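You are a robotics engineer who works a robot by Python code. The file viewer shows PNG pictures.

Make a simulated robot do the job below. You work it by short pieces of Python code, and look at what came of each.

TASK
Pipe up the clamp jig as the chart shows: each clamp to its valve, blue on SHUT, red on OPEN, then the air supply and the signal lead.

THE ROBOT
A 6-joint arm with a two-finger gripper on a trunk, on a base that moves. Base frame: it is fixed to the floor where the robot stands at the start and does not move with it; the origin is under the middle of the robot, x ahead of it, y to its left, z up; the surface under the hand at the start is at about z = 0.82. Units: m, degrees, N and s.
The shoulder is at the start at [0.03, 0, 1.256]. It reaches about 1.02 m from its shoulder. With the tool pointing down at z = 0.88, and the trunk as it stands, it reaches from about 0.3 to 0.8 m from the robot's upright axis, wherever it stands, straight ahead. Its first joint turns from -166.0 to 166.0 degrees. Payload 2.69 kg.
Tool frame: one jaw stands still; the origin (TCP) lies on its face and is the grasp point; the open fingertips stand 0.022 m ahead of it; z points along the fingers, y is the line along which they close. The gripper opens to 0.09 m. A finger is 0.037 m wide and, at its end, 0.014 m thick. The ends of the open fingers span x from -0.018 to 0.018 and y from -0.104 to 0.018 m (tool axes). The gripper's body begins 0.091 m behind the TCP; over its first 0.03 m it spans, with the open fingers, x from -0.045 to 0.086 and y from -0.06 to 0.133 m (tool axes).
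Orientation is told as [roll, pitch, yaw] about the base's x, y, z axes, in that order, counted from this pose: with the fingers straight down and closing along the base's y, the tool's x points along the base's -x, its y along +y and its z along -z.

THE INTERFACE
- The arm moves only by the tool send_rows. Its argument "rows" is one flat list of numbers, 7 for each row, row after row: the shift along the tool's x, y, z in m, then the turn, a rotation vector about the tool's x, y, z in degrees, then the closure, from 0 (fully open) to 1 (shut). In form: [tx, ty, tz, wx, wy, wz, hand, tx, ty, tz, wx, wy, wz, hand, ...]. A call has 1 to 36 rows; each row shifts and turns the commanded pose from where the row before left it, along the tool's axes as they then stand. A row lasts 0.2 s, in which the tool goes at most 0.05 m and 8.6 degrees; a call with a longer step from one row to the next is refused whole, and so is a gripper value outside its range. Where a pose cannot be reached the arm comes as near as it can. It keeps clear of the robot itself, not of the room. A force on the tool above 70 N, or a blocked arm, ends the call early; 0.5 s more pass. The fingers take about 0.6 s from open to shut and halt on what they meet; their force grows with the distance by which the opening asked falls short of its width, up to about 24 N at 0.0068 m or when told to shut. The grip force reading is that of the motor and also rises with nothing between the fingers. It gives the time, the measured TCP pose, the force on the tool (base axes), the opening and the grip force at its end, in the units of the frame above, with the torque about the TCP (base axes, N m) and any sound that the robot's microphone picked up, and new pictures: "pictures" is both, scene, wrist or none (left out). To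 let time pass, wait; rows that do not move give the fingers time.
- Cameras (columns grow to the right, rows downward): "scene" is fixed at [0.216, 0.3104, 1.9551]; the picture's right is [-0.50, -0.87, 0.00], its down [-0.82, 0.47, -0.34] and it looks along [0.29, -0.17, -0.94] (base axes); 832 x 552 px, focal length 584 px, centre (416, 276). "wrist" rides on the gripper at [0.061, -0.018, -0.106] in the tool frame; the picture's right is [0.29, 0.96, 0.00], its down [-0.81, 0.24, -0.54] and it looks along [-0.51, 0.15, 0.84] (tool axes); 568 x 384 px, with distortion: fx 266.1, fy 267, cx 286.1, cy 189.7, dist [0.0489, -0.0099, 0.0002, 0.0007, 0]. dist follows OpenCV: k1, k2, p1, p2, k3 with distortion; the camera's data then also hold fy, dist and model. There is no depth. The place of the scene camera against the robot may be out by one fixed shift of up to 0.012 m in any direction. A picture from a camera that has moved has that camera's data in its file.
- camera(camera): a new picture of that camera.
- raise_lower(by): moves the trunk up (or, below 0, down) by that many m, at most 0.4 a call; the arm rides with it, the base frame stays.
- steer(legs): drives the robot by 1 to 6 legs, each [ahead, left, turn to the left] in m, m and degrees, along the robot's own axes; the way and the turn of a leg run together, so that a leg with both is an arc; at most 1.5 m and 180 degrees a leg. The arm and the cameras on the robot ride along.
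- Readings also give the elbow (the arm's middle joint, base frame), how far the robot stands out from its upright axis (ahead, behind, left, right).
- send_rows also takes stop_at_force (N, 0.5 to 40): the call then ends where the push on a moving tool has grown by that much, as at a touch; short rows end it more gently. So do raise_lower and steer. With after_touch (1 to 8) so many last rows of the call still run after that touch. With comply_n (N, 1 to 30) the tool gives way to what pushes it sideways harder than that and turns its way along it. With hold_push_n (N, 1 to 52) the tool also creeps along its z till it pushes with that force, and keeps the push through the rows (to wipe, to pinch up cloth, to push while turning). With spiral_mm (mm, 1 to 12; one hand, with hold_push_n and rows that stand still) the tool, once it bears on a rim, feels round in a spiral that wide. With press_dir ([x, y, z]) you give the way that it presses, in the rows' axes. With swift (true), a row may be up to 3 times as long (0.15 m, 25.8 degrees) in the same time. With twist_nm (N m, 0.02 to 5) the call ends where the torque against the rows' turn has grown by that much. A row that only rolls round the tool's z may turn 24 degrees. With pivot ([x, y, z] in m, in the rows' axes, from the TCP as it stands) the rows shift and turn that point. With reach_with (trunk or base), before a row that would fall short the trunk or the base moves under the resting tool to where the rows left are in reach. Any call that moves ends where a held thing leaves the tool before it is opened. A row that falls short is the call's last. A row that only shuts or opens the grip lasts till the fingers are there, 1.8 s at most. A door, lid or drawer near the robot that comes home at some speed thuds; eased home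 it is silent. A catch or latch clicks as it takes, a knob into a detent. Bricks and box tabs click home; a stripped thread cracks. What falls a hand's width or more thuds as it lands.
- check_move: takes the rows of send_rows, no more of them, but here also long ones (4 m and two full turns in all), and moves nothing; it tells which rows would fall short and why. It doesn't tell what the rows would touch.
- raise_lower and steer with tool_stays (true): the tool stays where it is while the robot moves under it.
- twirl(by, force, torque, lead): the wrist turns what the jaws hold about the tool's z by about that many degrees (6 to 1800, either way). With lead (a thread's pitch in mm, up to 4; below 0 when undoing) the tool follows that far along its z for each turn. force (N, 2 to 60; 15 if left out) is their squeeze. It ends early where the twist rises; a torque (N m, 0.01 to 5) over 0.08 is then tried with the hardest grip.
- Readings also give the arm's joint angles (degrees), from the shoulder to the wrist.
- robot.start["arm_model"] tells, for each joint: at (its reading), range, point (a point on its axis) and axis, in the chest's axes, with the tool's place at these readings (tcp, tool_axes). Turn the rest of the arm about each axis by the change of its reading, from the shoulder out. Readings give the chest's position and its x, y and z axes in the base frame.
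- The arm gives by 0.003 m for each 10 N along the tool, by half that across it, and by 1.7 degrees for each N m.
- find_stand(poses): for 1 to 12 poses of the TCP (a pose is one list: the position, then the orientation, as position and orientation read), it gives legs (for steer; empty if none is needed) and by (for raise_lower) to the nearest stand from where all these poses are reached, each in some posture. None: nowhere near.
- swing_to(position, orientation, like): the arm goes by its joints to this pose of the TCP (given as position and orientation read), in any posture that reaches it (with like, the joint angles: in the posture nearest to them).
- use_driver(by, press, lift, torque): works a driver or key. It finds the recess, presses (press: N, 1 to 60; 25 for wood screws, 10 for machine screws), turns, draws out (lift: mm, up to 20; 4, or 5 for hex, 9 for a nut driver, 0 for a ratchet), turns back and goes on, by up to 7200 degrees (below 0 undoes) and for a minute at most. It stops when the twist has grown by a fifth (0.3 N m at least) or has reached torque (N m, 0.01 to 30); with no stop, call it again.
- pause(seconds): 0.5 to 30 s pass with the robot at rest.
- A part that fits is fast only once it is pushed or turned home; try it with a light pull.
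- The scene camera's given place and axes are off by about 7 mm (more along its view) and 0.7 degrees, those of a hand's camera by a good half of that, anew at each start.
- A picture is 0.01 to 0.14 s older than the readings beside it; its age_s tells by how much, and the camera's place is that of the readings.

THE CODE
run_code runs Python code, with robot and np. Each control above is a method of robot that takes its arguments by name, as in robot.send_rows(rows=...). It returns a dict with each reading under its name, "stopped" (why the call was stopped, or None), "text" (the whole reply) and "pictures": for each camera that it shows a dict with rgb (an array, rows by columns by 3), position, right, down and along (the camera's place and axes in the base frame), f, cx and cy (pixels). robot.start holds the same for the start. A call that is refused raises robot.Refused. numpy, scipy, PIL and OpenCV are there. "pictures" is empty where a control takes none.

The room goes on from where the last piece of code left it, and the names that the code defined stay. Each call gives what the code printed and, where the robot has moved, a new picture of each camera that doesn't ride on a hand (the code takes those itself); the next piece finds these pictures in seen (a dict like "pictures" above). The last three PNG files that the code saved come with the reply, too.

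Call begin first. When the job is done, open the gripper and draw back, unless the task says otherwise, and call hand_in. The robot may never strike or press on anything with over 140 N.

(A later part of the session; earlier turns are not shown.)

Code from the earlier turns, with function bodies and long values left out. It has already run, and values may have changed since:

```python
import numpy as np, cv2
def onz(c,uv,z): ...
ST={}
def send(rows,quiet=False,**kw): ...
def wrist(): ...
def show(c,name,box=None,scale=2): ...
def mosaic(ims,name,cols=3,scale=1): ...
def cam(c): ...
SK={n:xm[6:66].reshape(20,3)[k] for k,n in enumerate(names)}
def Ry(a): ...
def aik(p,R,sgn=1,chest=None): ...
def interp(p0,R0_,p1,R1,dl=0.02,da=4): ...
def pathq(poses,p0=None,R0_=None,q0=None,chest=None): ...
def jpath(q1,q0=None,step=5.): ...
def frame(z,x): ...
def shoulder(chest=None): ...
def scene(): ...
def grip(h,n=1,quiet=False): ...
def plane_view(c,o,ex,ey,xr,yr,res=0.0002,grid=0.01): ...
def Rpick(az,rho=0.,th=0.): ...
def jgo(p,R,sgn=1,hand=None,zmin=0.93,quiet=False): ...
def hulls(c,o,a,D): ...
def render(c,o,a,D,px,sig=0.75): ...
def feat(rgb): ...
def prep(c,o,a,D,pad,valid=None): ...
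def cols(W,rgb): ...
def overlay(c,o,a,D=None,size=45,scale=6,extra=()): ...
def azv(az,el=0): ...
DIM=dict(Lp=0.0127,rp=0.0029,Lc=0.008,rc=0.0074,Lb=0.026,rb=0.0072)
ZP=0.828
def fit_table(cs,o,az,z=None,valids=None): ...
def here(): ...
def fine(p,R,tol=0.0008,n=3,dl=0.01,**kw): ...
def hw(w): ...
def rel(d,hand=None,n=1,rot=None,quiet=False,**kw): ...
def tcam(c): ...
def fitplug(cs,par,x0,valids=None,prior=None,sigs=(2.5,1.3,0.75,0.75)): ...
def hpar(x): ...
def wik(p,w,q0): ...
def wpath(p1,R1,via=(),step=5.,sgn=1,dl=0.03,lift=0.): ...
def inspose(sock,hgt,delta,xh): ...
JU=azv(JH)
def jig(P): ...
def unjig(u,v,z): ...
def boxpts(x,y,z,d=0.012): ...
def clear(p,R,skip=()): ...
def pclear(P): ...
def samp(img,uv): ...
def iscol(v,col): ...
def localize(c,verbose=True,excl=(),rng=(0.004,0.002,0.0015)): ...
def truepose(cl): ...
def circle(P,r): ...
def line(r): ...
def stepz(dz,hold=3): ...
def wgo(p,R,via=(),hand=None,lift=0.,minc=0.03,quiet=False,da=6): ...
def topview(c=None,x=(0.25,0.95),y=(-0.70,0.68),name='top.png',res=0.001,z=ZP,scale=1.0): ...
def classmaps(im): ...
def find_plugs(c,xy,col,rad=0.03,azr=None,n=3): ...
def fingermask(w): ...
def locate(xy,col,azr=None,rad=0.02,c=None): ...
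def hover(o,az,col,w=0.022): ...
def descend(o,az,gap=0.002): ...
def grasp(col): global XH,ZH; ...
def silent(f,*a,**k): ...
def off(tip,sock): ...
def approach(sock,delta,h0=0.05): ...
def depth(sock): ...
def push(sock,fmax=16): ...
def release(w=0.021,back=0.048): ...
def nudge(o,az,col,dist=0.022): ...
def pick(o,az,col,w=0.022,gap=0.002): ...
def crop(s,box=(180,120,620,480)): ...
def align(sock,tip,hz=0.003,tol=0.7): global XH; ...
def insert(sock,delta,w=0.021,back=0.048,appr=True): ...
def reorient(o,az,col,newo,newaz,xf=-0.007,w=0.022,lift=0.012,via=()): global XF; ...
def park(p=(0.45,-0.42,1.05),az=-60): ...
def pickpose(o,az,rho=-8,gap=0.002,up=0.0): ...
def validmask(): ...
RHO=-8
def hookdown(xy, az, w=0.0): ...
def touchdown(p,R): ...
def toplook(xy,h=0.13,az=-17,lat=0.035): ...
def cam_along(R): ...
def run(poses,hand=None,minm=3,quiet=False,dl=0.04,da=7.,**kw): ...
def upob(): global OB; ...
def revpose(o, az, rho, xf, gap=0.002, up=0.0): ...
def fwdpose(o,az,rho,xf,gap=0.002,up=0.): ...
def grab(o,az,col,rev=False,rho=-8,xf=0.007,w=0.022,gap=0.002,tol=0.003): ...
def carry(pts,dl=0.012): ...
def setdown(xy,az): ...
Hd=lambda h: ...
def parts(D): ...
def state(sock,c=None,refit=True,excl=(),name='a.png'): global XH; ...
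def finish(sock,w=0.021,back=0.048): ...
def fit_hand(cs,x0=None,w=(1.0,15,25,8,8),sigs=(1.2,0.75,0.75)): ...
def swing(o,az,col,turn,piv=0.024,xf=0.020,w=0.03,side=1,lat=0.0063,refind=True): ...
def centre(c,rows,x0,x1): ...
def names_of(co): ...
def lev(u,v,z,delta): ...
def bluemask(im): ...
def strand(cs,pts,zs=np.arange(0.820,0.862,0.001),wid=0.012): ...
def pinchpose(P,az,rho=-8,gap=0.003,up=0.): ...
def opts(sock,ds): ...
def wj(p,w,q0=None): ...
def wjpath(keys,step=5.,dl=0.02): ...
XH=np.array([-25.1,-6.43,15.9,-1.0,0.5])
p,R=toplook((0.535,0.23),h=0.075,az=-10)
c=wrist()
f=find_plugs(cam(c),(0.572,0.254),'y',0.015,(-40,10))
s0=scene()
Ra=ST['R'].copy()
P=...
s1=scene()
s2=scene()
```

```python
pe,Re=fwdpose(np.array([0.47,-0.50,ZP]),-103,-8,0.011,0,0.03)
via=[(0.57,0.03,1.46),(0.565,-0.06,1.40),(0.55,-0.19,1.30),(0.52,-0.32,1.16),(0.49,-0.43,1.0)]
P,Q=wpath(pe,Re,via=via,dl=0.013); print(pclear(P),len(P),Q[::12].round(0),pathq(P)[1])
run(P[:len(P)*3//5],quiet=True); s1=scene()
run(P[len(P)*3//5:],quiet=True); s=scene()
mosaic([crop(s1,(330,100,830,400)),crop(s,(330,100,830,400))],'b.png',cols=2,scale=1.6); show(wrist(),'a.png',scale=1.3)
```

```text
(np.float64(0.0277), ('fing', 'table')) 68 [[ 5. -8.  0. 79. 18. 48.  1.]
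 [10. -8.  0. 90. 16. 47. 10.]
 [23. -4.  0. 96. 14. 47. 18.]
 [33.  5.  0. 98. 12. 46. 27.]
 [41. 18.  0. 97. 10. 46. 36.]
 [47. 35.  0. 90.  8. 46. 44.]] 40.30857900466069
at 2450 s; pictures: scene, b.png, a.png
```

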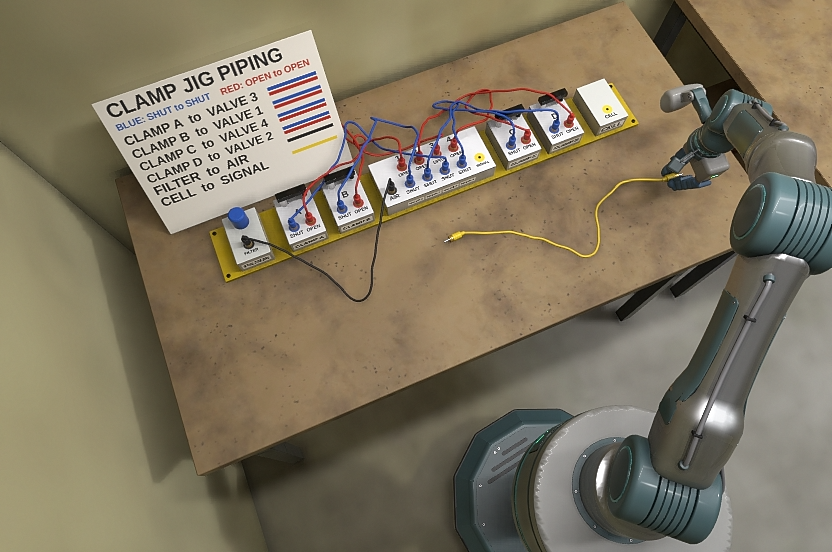

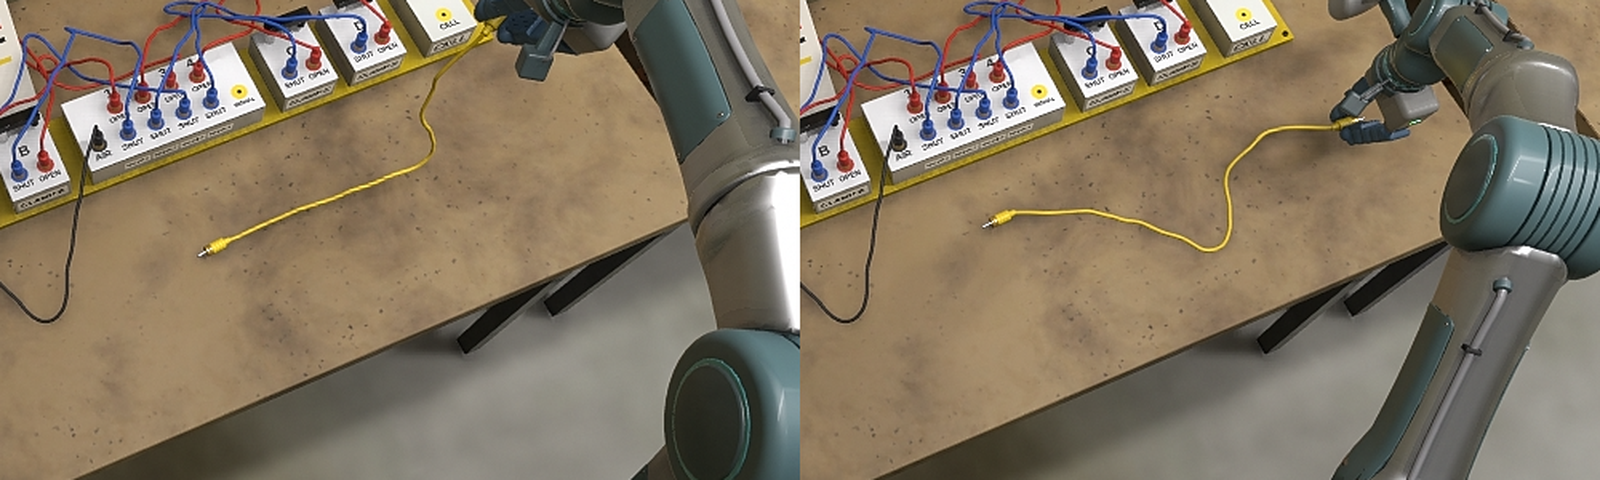

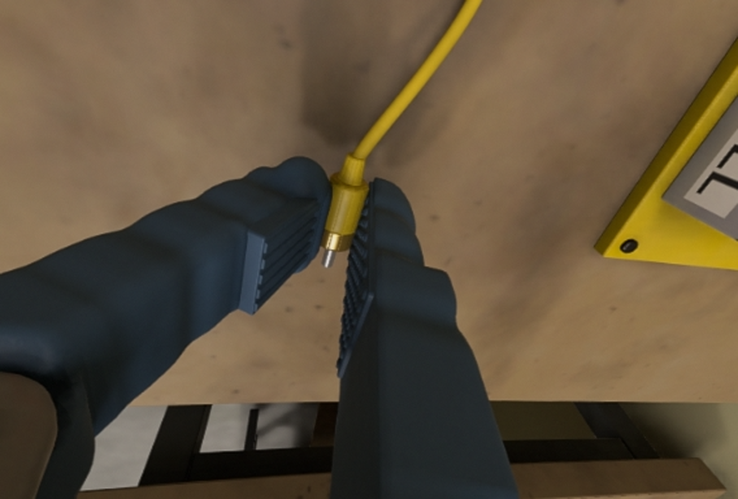

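```python
carry([(0.455,-0.53,-122,0.015)],dl=0.008); c1=wrist(); setdown((0.455,-0.53),-122)
c=wrist(); mosaic([c1['rgb'],c['rgb']],'b.png',cols=2,scale=1.2)
o,az=locate(np.array([0.455,-0.53]),'y',(-150,-90),0.025,c=c)
pick(o,az,'y')
```

```text
set down at z 0.8431
plug [ 0.456  -0.5276  0.828 ] -120.0 score 1.71 cost 0.11
plug [ 0.4554 -0.5275  0.828 ] -120.4 score 1.65 cost 0.16
err before descent [ -1.2   0.6 -16.3]
t 2463.5 p [0.4756, -0.5097, 0.8429] F [-0.7, 0.4, 1.2] T [0.01, 0.0, 0.0] w 0.0212 ["stopped in row 14: the force on the tool changed by as much as was asked; the commanded pose now lies on the row's line, as far along as the tool got"]
touch height mm 0.6
t 2464.9 p [0.4753, -0.5094, 0.8429] F [0.0, 0.1, 0.0] T [0.02, 0.03, 0.02] w 0.0111 ['mean force: [0.07, 0.18, 0.18]']
hand [-24.26  -6.58  12.82  -0.48   0.38] 0.24 w 0.0111
at 2466 s; pictures: scene, b.png, a.png
```

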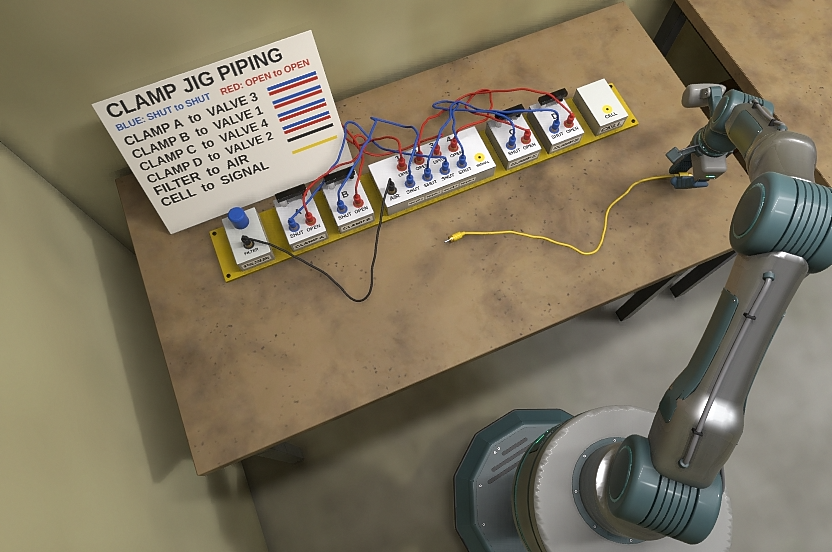

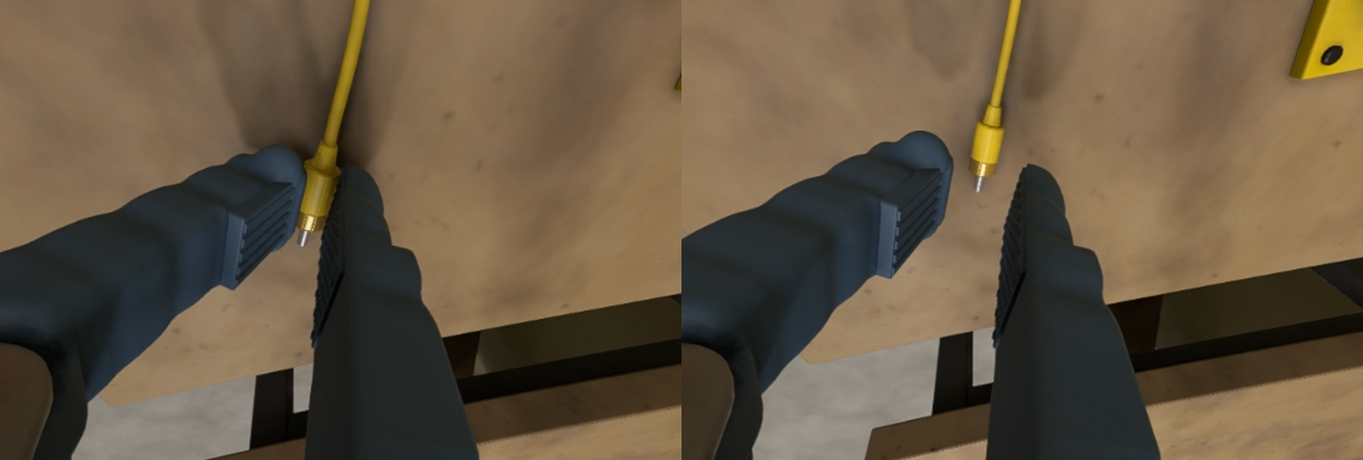

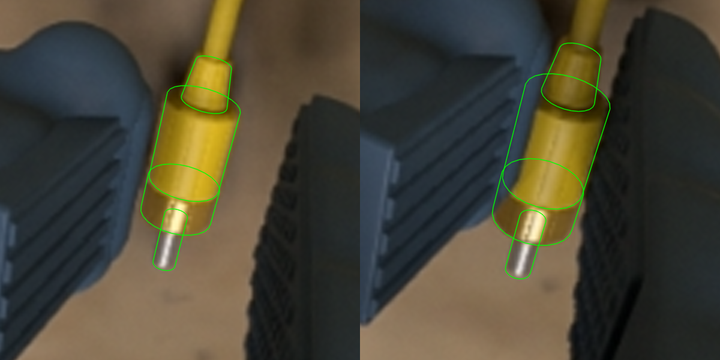

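```python
p,R=inspose(SK['CELL'],0.10,0,XH); p=p-0.05*JU
P,Q=wpath(p,R,via=[ST['p']+[0.02,0.0,0.09],(0.55,-0.49,1.02)],dl=0.02); print(pclear(P),Q[-1].round(0))
run(P,quiet=True,da=6,minm=1.5); s2=scene(); c2=wrist()
show(crop(s2,(400,40,800,340)),'b.png',scale=2.6); show(c2,'c.png',scale=1.6)
```

```text
(np.float64(0.0305), ('fing', 'table')) [ 51.  47.   0. 102. 133.  68.  22.]
at 2472 s; pictures: scene, b.png, c.png
```

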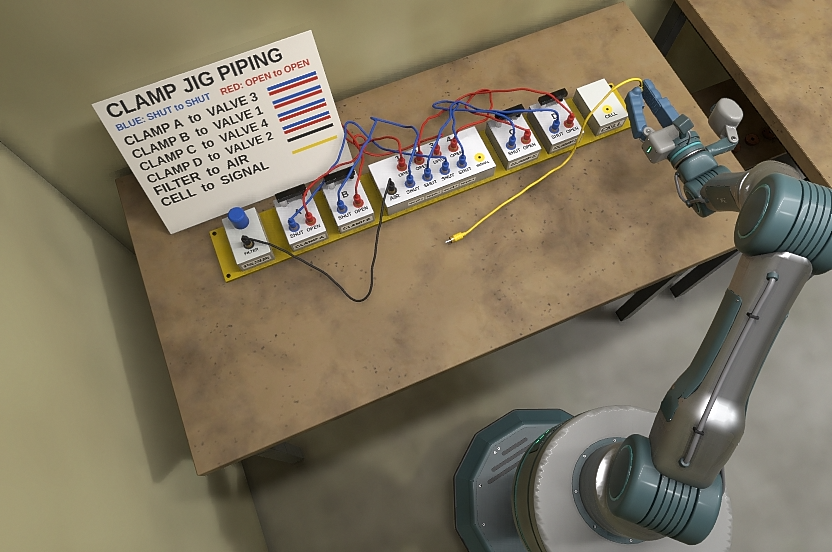

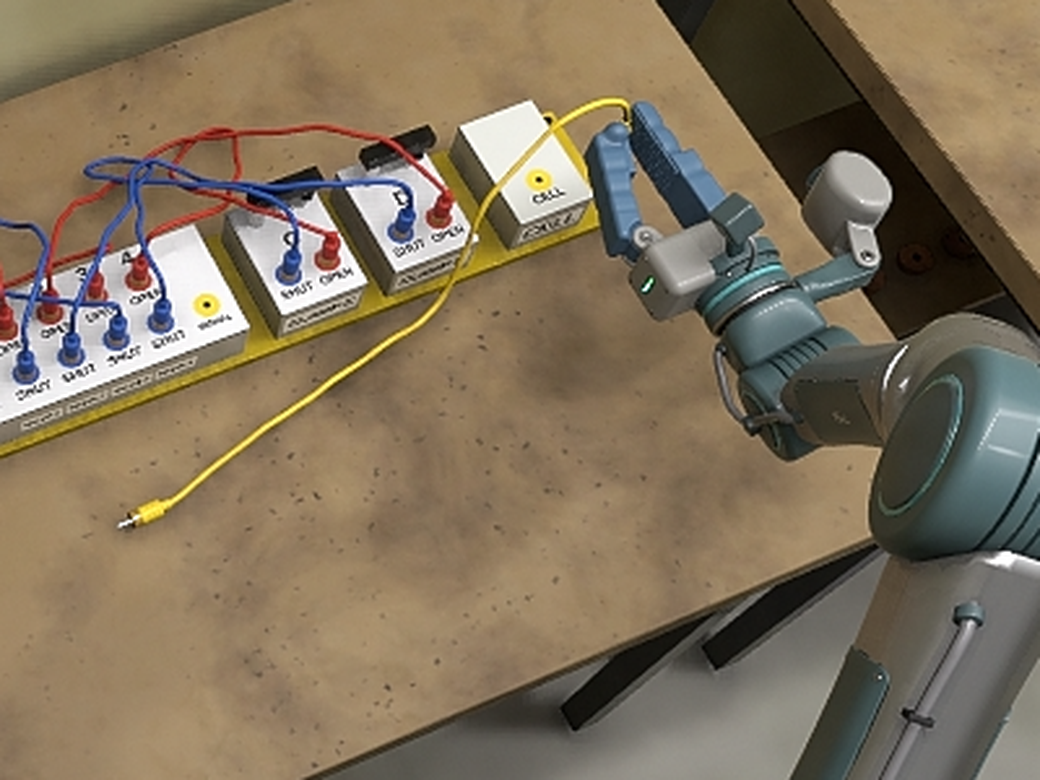

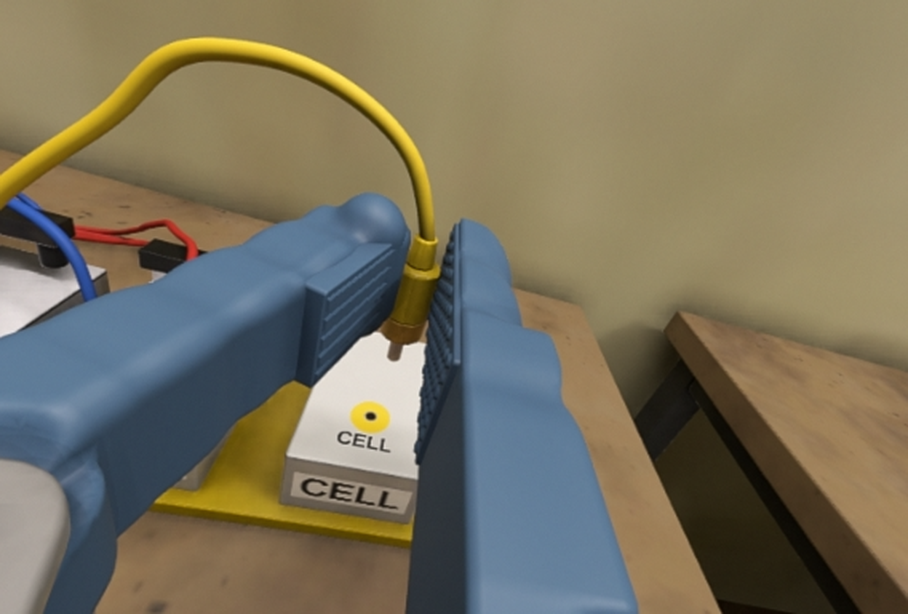

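```python
p,R=inspose(SK['CELL'],0.07,0,XH); run([(p,R)],quiet=True,dl=0.012)
tip=approach('CELL',0); o1=ST['ov']; print(ST['r']['force'])
tip=align('CELL',tip); mosaic([o1,ST['ov']],'a.png',cols=2,scale=0.9)
```

```text
loc [ 0.43 -0.08  0.19 -0.   -0.01 -0.    0.31] rms 0.1 {'CELL': 33}
hand [-24.49  -6.79  13.75  -0.71   0.8 ] 0.11
tip-sock (u,v,z) mm [0.38 0.97 8.53] axis [0.5 0.4]
[-0.5, -0.2, -0.4]
align [0.08 0.9  4.05] [-24.5  -6.8  13.8  -0.6   0.5] [0.4, 0.1, -0.5]
align [ 0.63 -0.17  3.24] [-24.5  -6.8  13.8  -0.6   0.4] [0.0, 1.3, -0.6]
at 2478 s; pictures: scene, a.png
```

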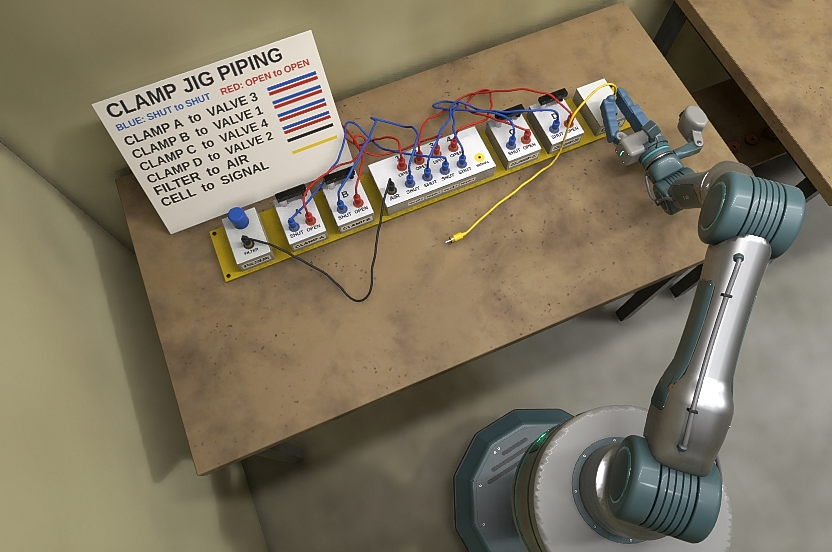

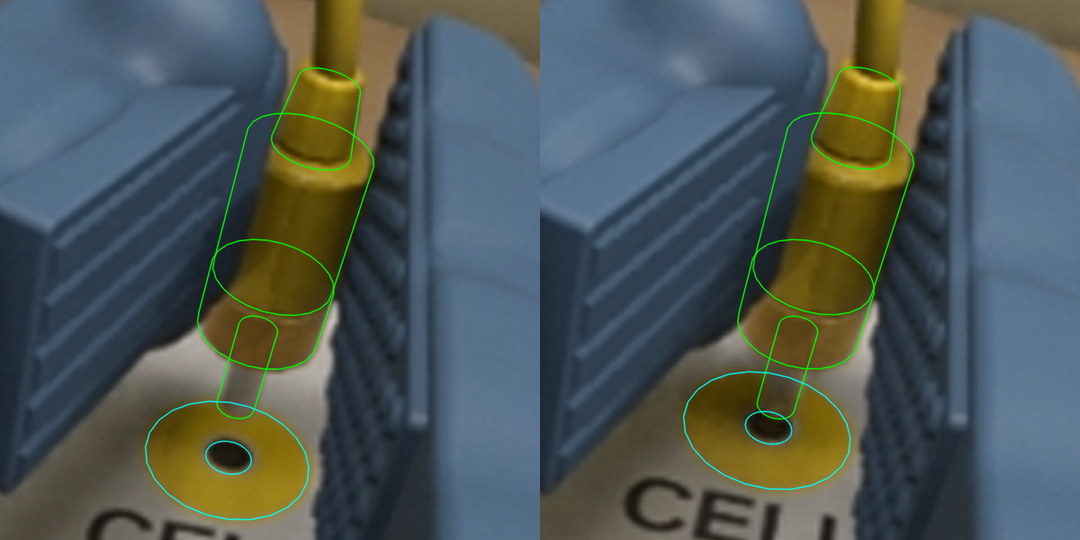

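```python
finish('CELL',w=0.021)
```

```text
t 2479.4 p [0.6641, -0.4695, 0.9087] F [1.0, 2.1, -0.7] T [0.1, 0.0, -0.02] w 0.0108 ["stopped in row 6: the force on the tool changed by as much as was asked; the commanded pose now lies on the row's line, as far along as the tool got"]
entered [-0.07 -0.06 -1.22] [1.0, 2.1, -0.7]
entered [ 0.07 -0.   -2.02] [-0.44, 2.57, 1.99]
['heard: snap'] at step 6
forces [4.06, 4.51, 5.73, 7.45, 9.82, 12.16, 8.96, 11.47, 15.57, 17.48] depth [  0.79   0.54 -12.72] lateral F [-2.99, 5.42]
pull [14.4, 12.08, 7.54, 3.27, 1.58, 0.28, -4.88] depth [  0.29   0.33 -12.37]
SEATED
at 2498 s; pictures: scene, a.png, b.png
```

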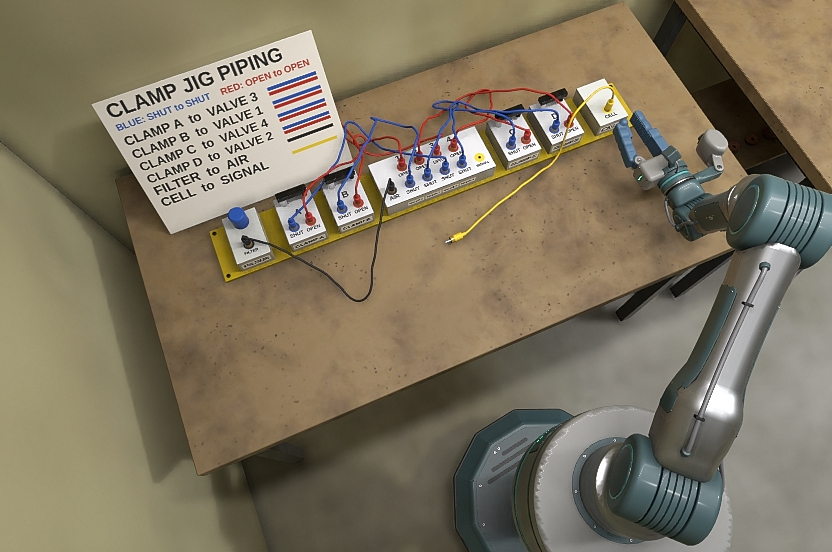

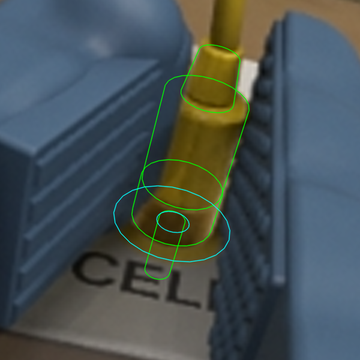

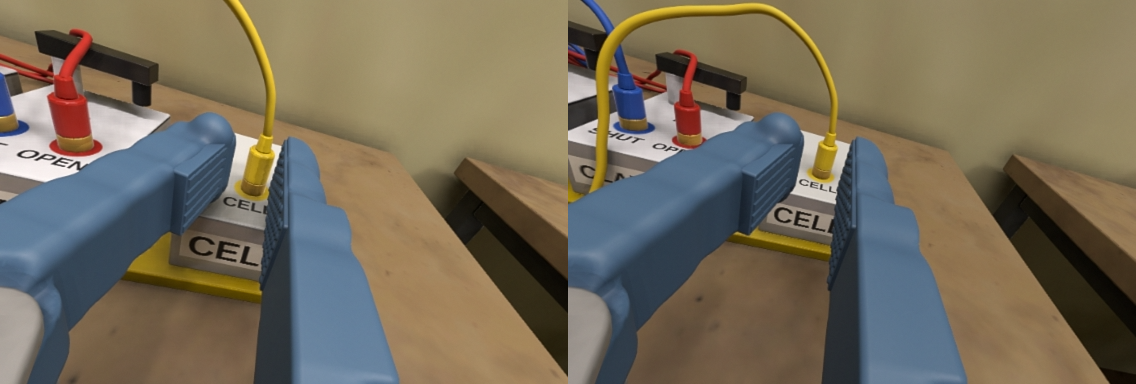

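```python
send([[0,0.002,-0.01,0,0,0,ST['hand']]]*3,quiet=True,stop_at_force=4)
run([(ST['p']+[-0.02,0,0.15],ST['R'])],quiet=True)
s=scene(); o0=onz(s,np.array([451.,238.5]),ZP); print(o0)
f=find_plugs(s,o0,'y',0.015,(60,120)); print(f)
o,az=(f[0][0],f[0][1]) if f else (o0,90)
p,R=pickpose(o,az,RHO,gap=0.004,up=0.10); print(aik(p,R).round(0),clear(*pickpose(o,az,RHO),['fing']))
wgo(p,R,via=[(0.53,-0.3,1.12),(0.57,-0.08,1.06)],hand=hw(0.022),quiet=True)
pick(o,az,'y')
```

```text
[ 0.6042 -0.0138  0.828 ]
[(array([ 0.6024, -0.017 ,  0.828 ]), 84.0, 1.54), (array([ 0.5905, -0.0191,  0.828 ]), 120.0, 1.19), (array([ 0.6094, -0.0268,  0.828 ]), 60.0, 0.96)]
[  4.  35.   0.  91.   0.  62. -88.] (np.float64(0.063), ('body', 13))
plug [ 0.6029 -0.0099  0.828 ] 85.6 score 1.66 cost 0.11
err before descent [ -0.7   0.4 -16.1]
t 2518.6 p [0.5917, -0.0352, 0.8424] F [-0.6, -1.5, 0.8] T [-0.06, 0.02, 0.0] w 0.022 ["stopped in row 12: the force on the tool changed by as much as was asked; the commanded pose now lies on the row's line, as far along as the tool got"]
touch height mm 0.1
t 2519.9 p [0.5932, -0.0351, 0.8429] F [-0.3, -1.0, 1.7] T [0.01, -0.01, 0.02] w 0.0108 ['mean force: [-0.06, -0.14, 0.3]']
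hand [-24.02  -7.1   13.76  -1.12   0.29] 0.12 w 0.0108
at 2521 s; pictures: scene, a.png
```

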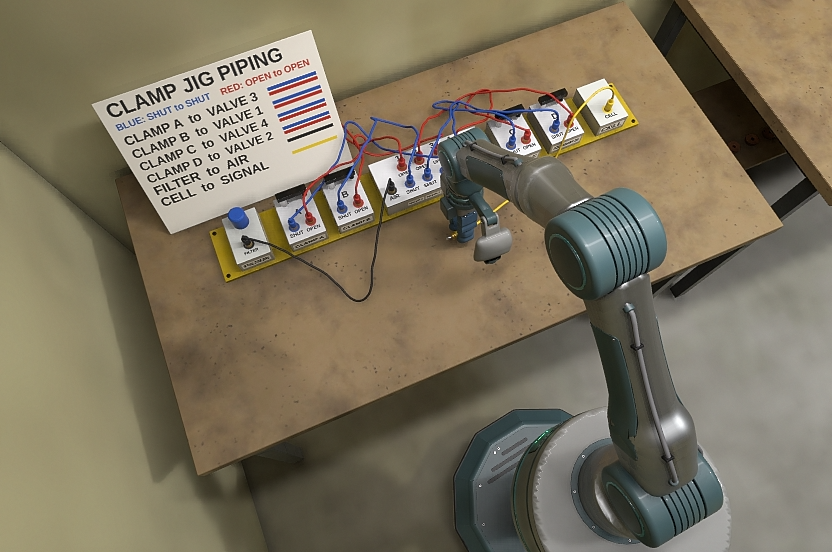

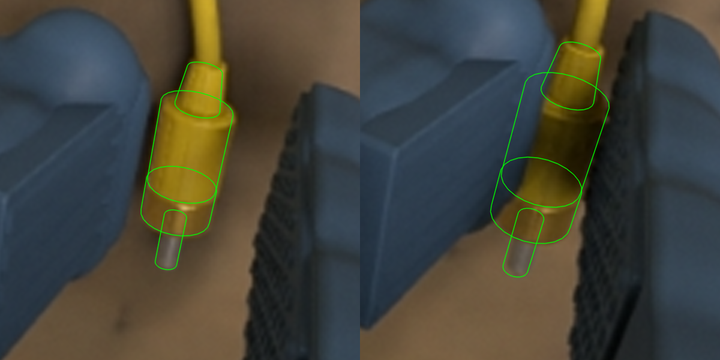

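```python
XH[1]=-6.7
keys=[((0.58,-0.14,1.08),(0,75,-88)),((0.56,-0.28,1.28),(0,60,-5)),((0.52,-0.37,1.28),(0,88,115))]
P=wjpath(keys,dl=0.015); print(pclear(P),pathq(P)[1],len(P),max(np.linalg.norm(x[0]-SK['CELL']) for x in P),P[-1][1][:,0].round(2))
n=len(P)*3//5
run(P[:n],quiet=True,da=6); s1=scene(); c1=wrist(); run(P[n:],quiet=True,da=6); s2=scene(); c2=wrist(); print(ST['r']['width'],ST['r']['force'])
mosaic([crop(s1,(430,0,832,300)),crop(s2,(430,0,832,300))],'b.png',cols=2,scale=2); mosaic([c1['rgb'],c2['rgb']],'a.png',cols=2,scale=1.3)
```

```text
(np.float64(0.0366), ('fing', 'table')) 26.998411878743937 58 0.4633812471425591 [0.88 0.47 0.09]
0.0102 [-0.2, 0.0, -0.8]
at 2537 s; pictures: scene, b.png, a.png
```

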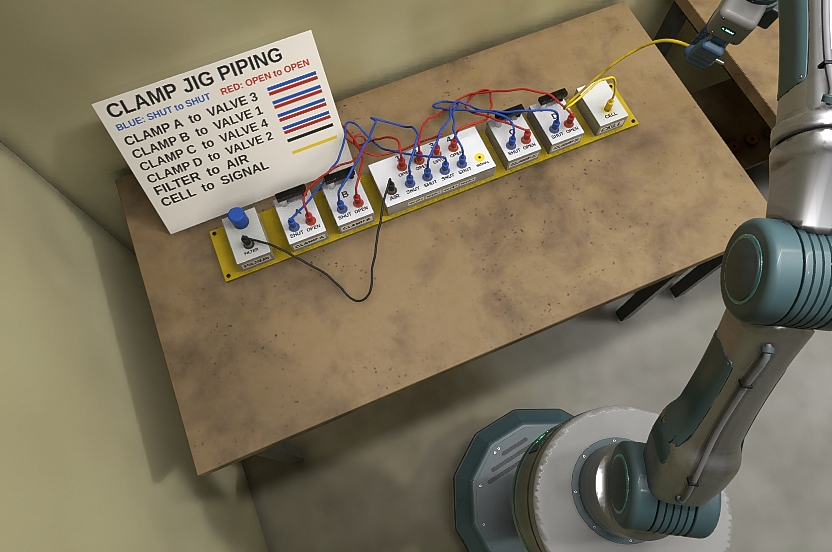

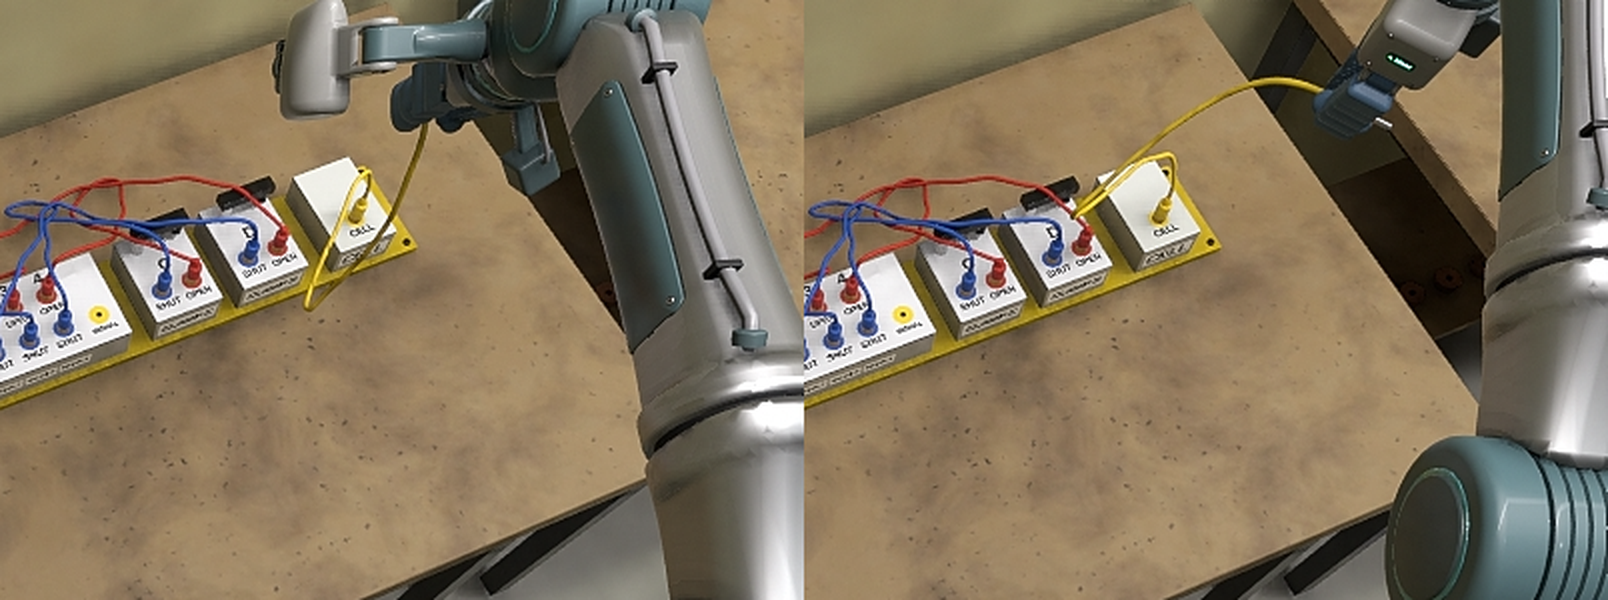

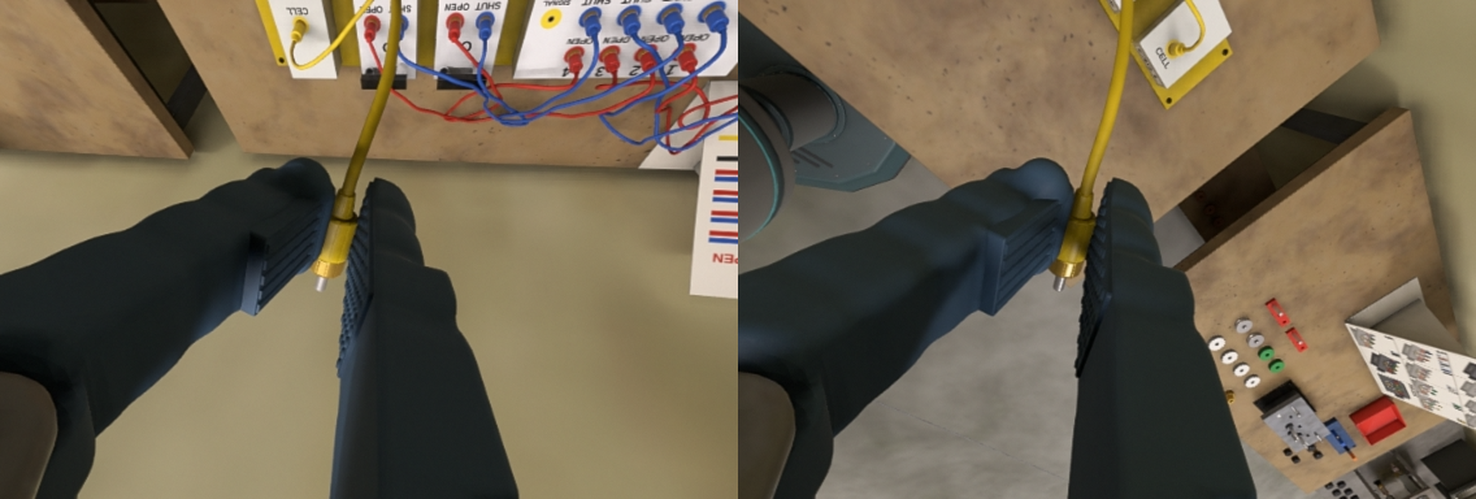

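```python
ST['held']=(fwdpose,-8,0.024)
P=[fwdpose(np.array([x,y,ZP]),a,-8,0.024,0,u) for x,y,a,u in [(0.42,-0.46,-150,0.27),(0.36,-0.50,-155,0.10),(0.345,-0.52,-155,0.025)]]
print([aik(*x).round(0) for x in P],pathq(P)[1])
run(P,quiet=True,dl=0.012,da=4); print(ST['r']['width']); c1=wrist(); s1=scene()
show(crop(s1,(480,40,832,300)),'b.png',scale=2.8); show(c1,'a.png',scale=1.5)
```

```text
[array([ 47.,  24.,   0.,  81.,  -2.,  67., 104.]), array([ 54.,  32.,   0.,  95.,  -2.,  45., 103.]), array([ 56.,  39.,   0.,  96.,  -2.,  37., 100.])] 29.04658904662014
0.0102
at 2546 s; pictures: scene, b.png, a.png
```

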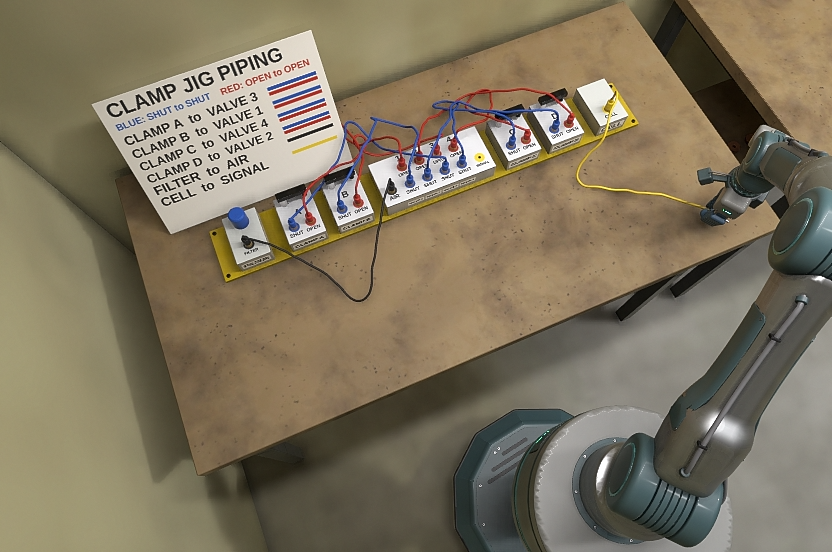

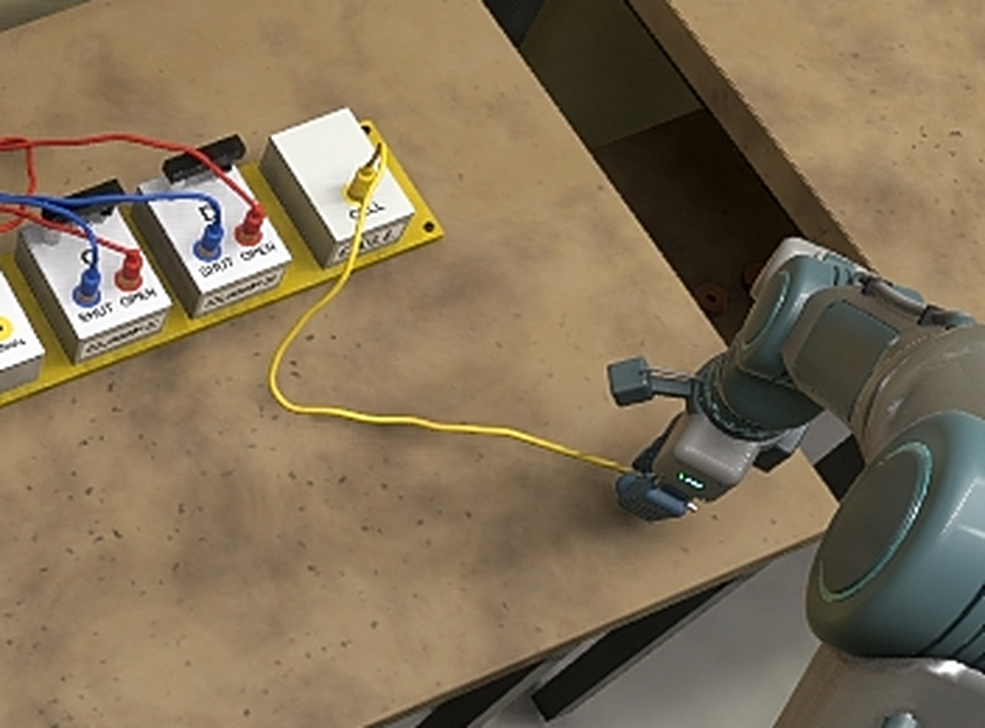

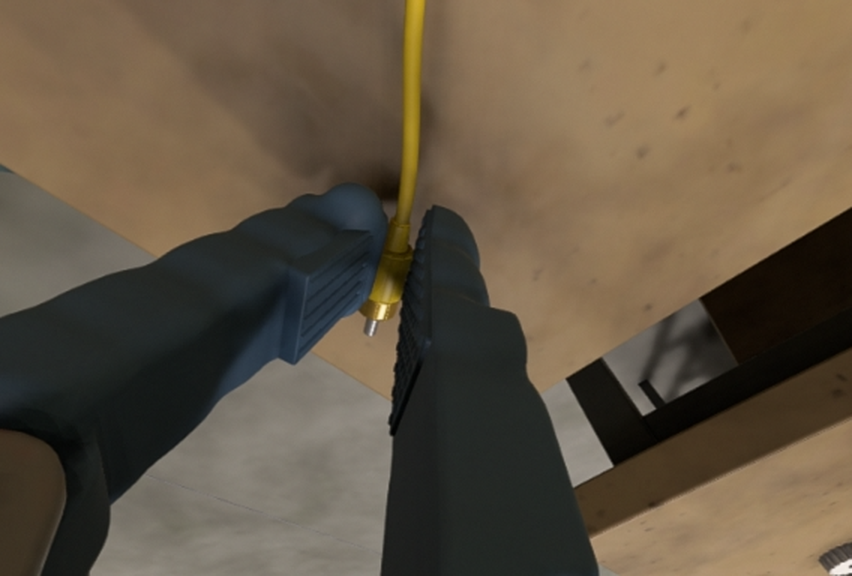

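```python
carry([(0.385,-0.535,-134,0.016)],dl=0.008); setdown((0.385,-0.535),-134)
c=wrist(); show(c,'b.png',scale=1.4)
o,az=locate(np.array([0.385,-0.535]),'y',(-175,-90),0.04,c=c)
```

```text
set down at z 0.8438
plug [ 0.3866 -0.5365  0.828 ] -133.5 score 1.71 cost 0.13
at 2554 s; pictures: scene, b.png
```

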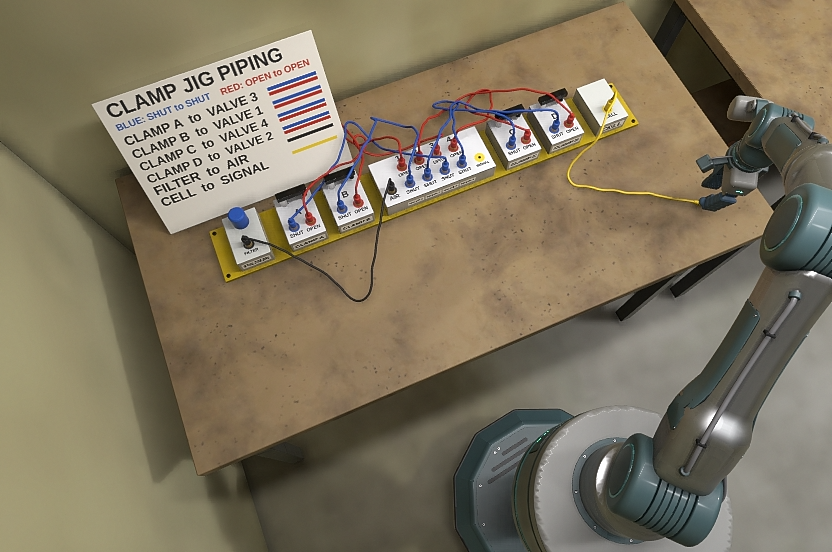

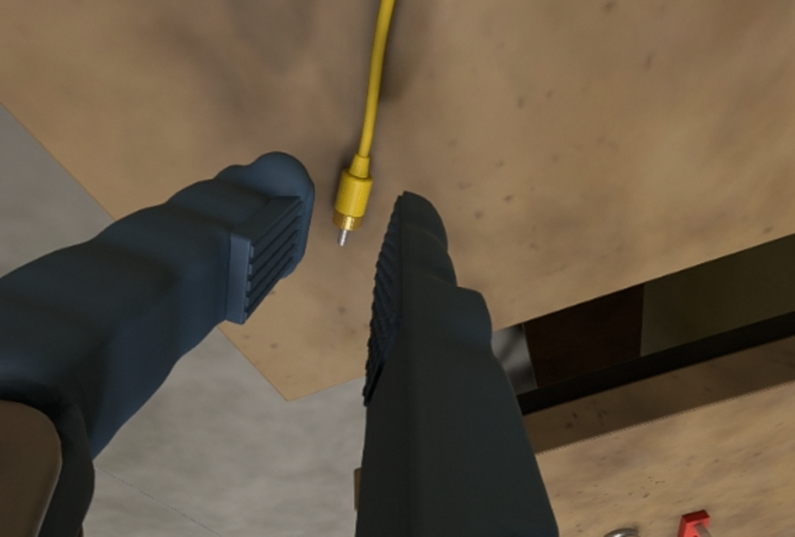

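```python
o,az=hover(np.array([o[0],o[1],ZP]),az,'y',0.022); o1=ST['ov']; e=descend(o,az,0.002)
assert abs(e)<0.002
r=silent(stepz,0.0,2); print(r['mean force'],ST['p'])
if r['mean force'][2]>2.0: rel([0,0,0.0004],quiet=True)
grip(1.0,2); rel([0,0,0.025],n=4,quiet=True); c=wrist()
XH,cost=fit_hand([c]); ZH=XH[2]; print('hand',XH.round(2),round(cost,2),'w',ST['r']['width'])
mosaic([o1,overlay(tcam(c),*hpar(XH),size=60,scale=5)],'a.png',cols=2,scale=0.6)
assert ST['r']['width']>0.0104
p,R=lev(-0.05,-0.36,0.38,12)
P,Q=wpath(p,R,via=[ST['p']+[0.03,0.01,0.12],(0.50,-0.47,1.16)]); print(pclear(P),Q[-1].round(0))
run(P,quiet=True,da=6,minm=1.5); s1=scene(); c1=wrist(); print(ST['r']['width'])
P=[lev(0.13,-0.30,0.31,15),lev(0.13,-0.20,0.19,16)]; print([aik(*x).round(0) for x in P],[clear(*x) for x in P],pathq(P)[1])
run(P,quiet=True,dl=0.02); s2=scene(); c2=wrist(); print(ST['r']['width'])
mosaic([crop(s1,(430,0,830,300)),crop(s2,(380,0,780,300))],'b.png',cols=2,scale=2); mosaic([c1['rgb'],c2['rgb']],'c.png',cols=2,scale=1.3)
```

```text
plug [ 0.3859 -0.5369  0.828 ] -133.8 score 1.64 cost 0.18
err before descent [  0.1  -1.  -14.9]
t 2559.4 p [0.4079, -0.525, 0.8423] F [0.4, -1.7, 3.0] T [-0.21, -0.03, 0.01] w 0.022 ["stopped in row 13: the force on the tool changed by as much as was asked; the commanded pose now lies on the row's line, as far along as the tool got"]
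touch height mm 0.0
[0.32, -1.61, 2.31] [ 0.4076 -0.5245  0.8423]
t 2561.5 p [0.4086, -0.5241, 0.8413] F [-0.2, 1.1, 0.1] T [0.01, 0.02, -0.01] w 0.0107 ['mean force: [-0.11, 0.0, 0.55]']
hand [-25.17  -6.57  14.06  -0.74   0.32] 0.23 w 0.0107
(np.float64(0.0436), ('fing', 'table')) [ 48.  22.   0.  95. 109.  57.  56.]
0.0107
[array([ 35.,  43.,   0.,  71., 113.,  47.,  57.]), array([ 27.,  46.,   0.,  85., 132.,  52.,  33.])] [(np.float64(0.2518), ('side', 2)), (np.float64(0.127), ('side', 2))] 31.518002461410646
0.0102
at 2572 s; pictures: scene, a.png, b.png, c.png
```

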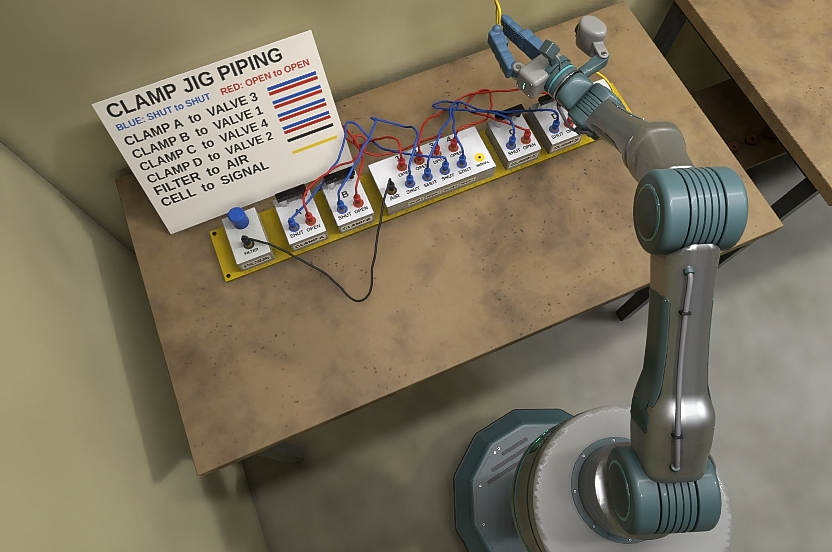

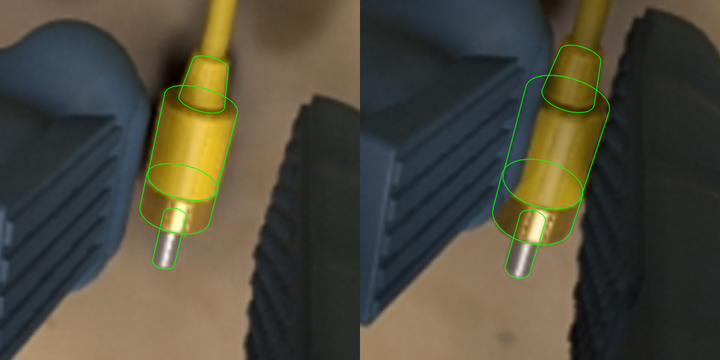

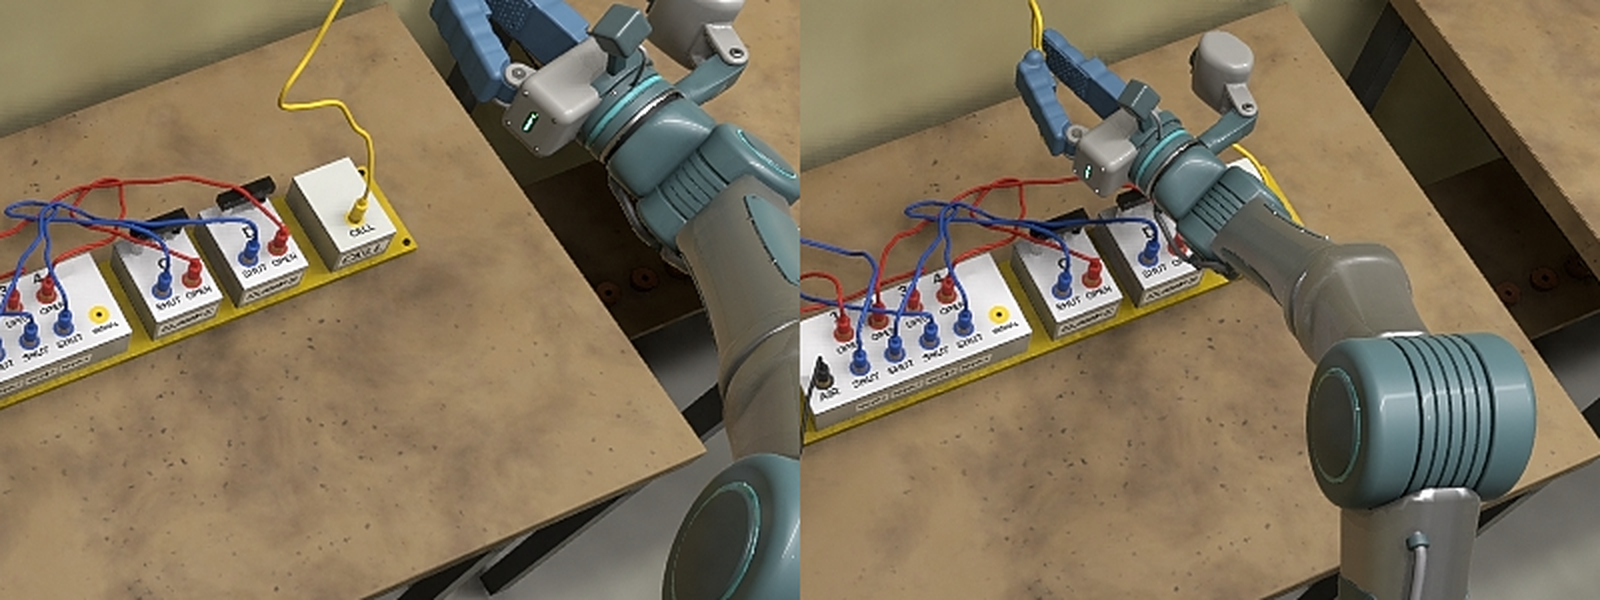

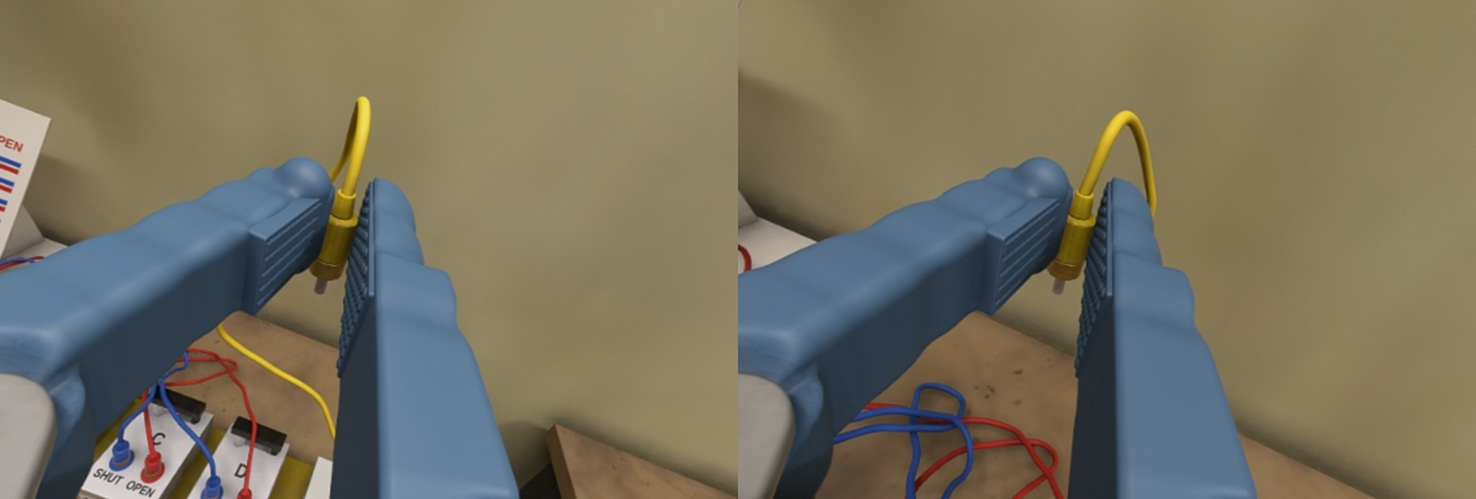

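```python
P=[lev(0.02,-0.135,0.15,16),lev(-0.006,-0.122,0.075,16)]; print([clear(*x) for x in P],pathq(P)[1])
run(P,quiet=True,dl=0.012); c2=wrist(); print(ST['r']['width'],ST['r']['force'])
XH,cost=fit_hand([c2]); ZH=XH[2]; print(XH,cost)
show(c2,'b.png',scale=1.6); show(overlay(tcam(c2),*hpar(XH),size=60,scale=5),'a.png',scale=0.9)
```

```text
[(np.float64(0.1007), ('side', 19)), (np.float64(0.0454), ('fing', 18))] 17.783760448125946
0.0102 [-0.2, 0.1, 0.1]
[-26.178   -7.1178  15.6991  -2.1049   0.3149] 0.099733221221866
at 2576 s; pictures: scene, b.png, a.png
```

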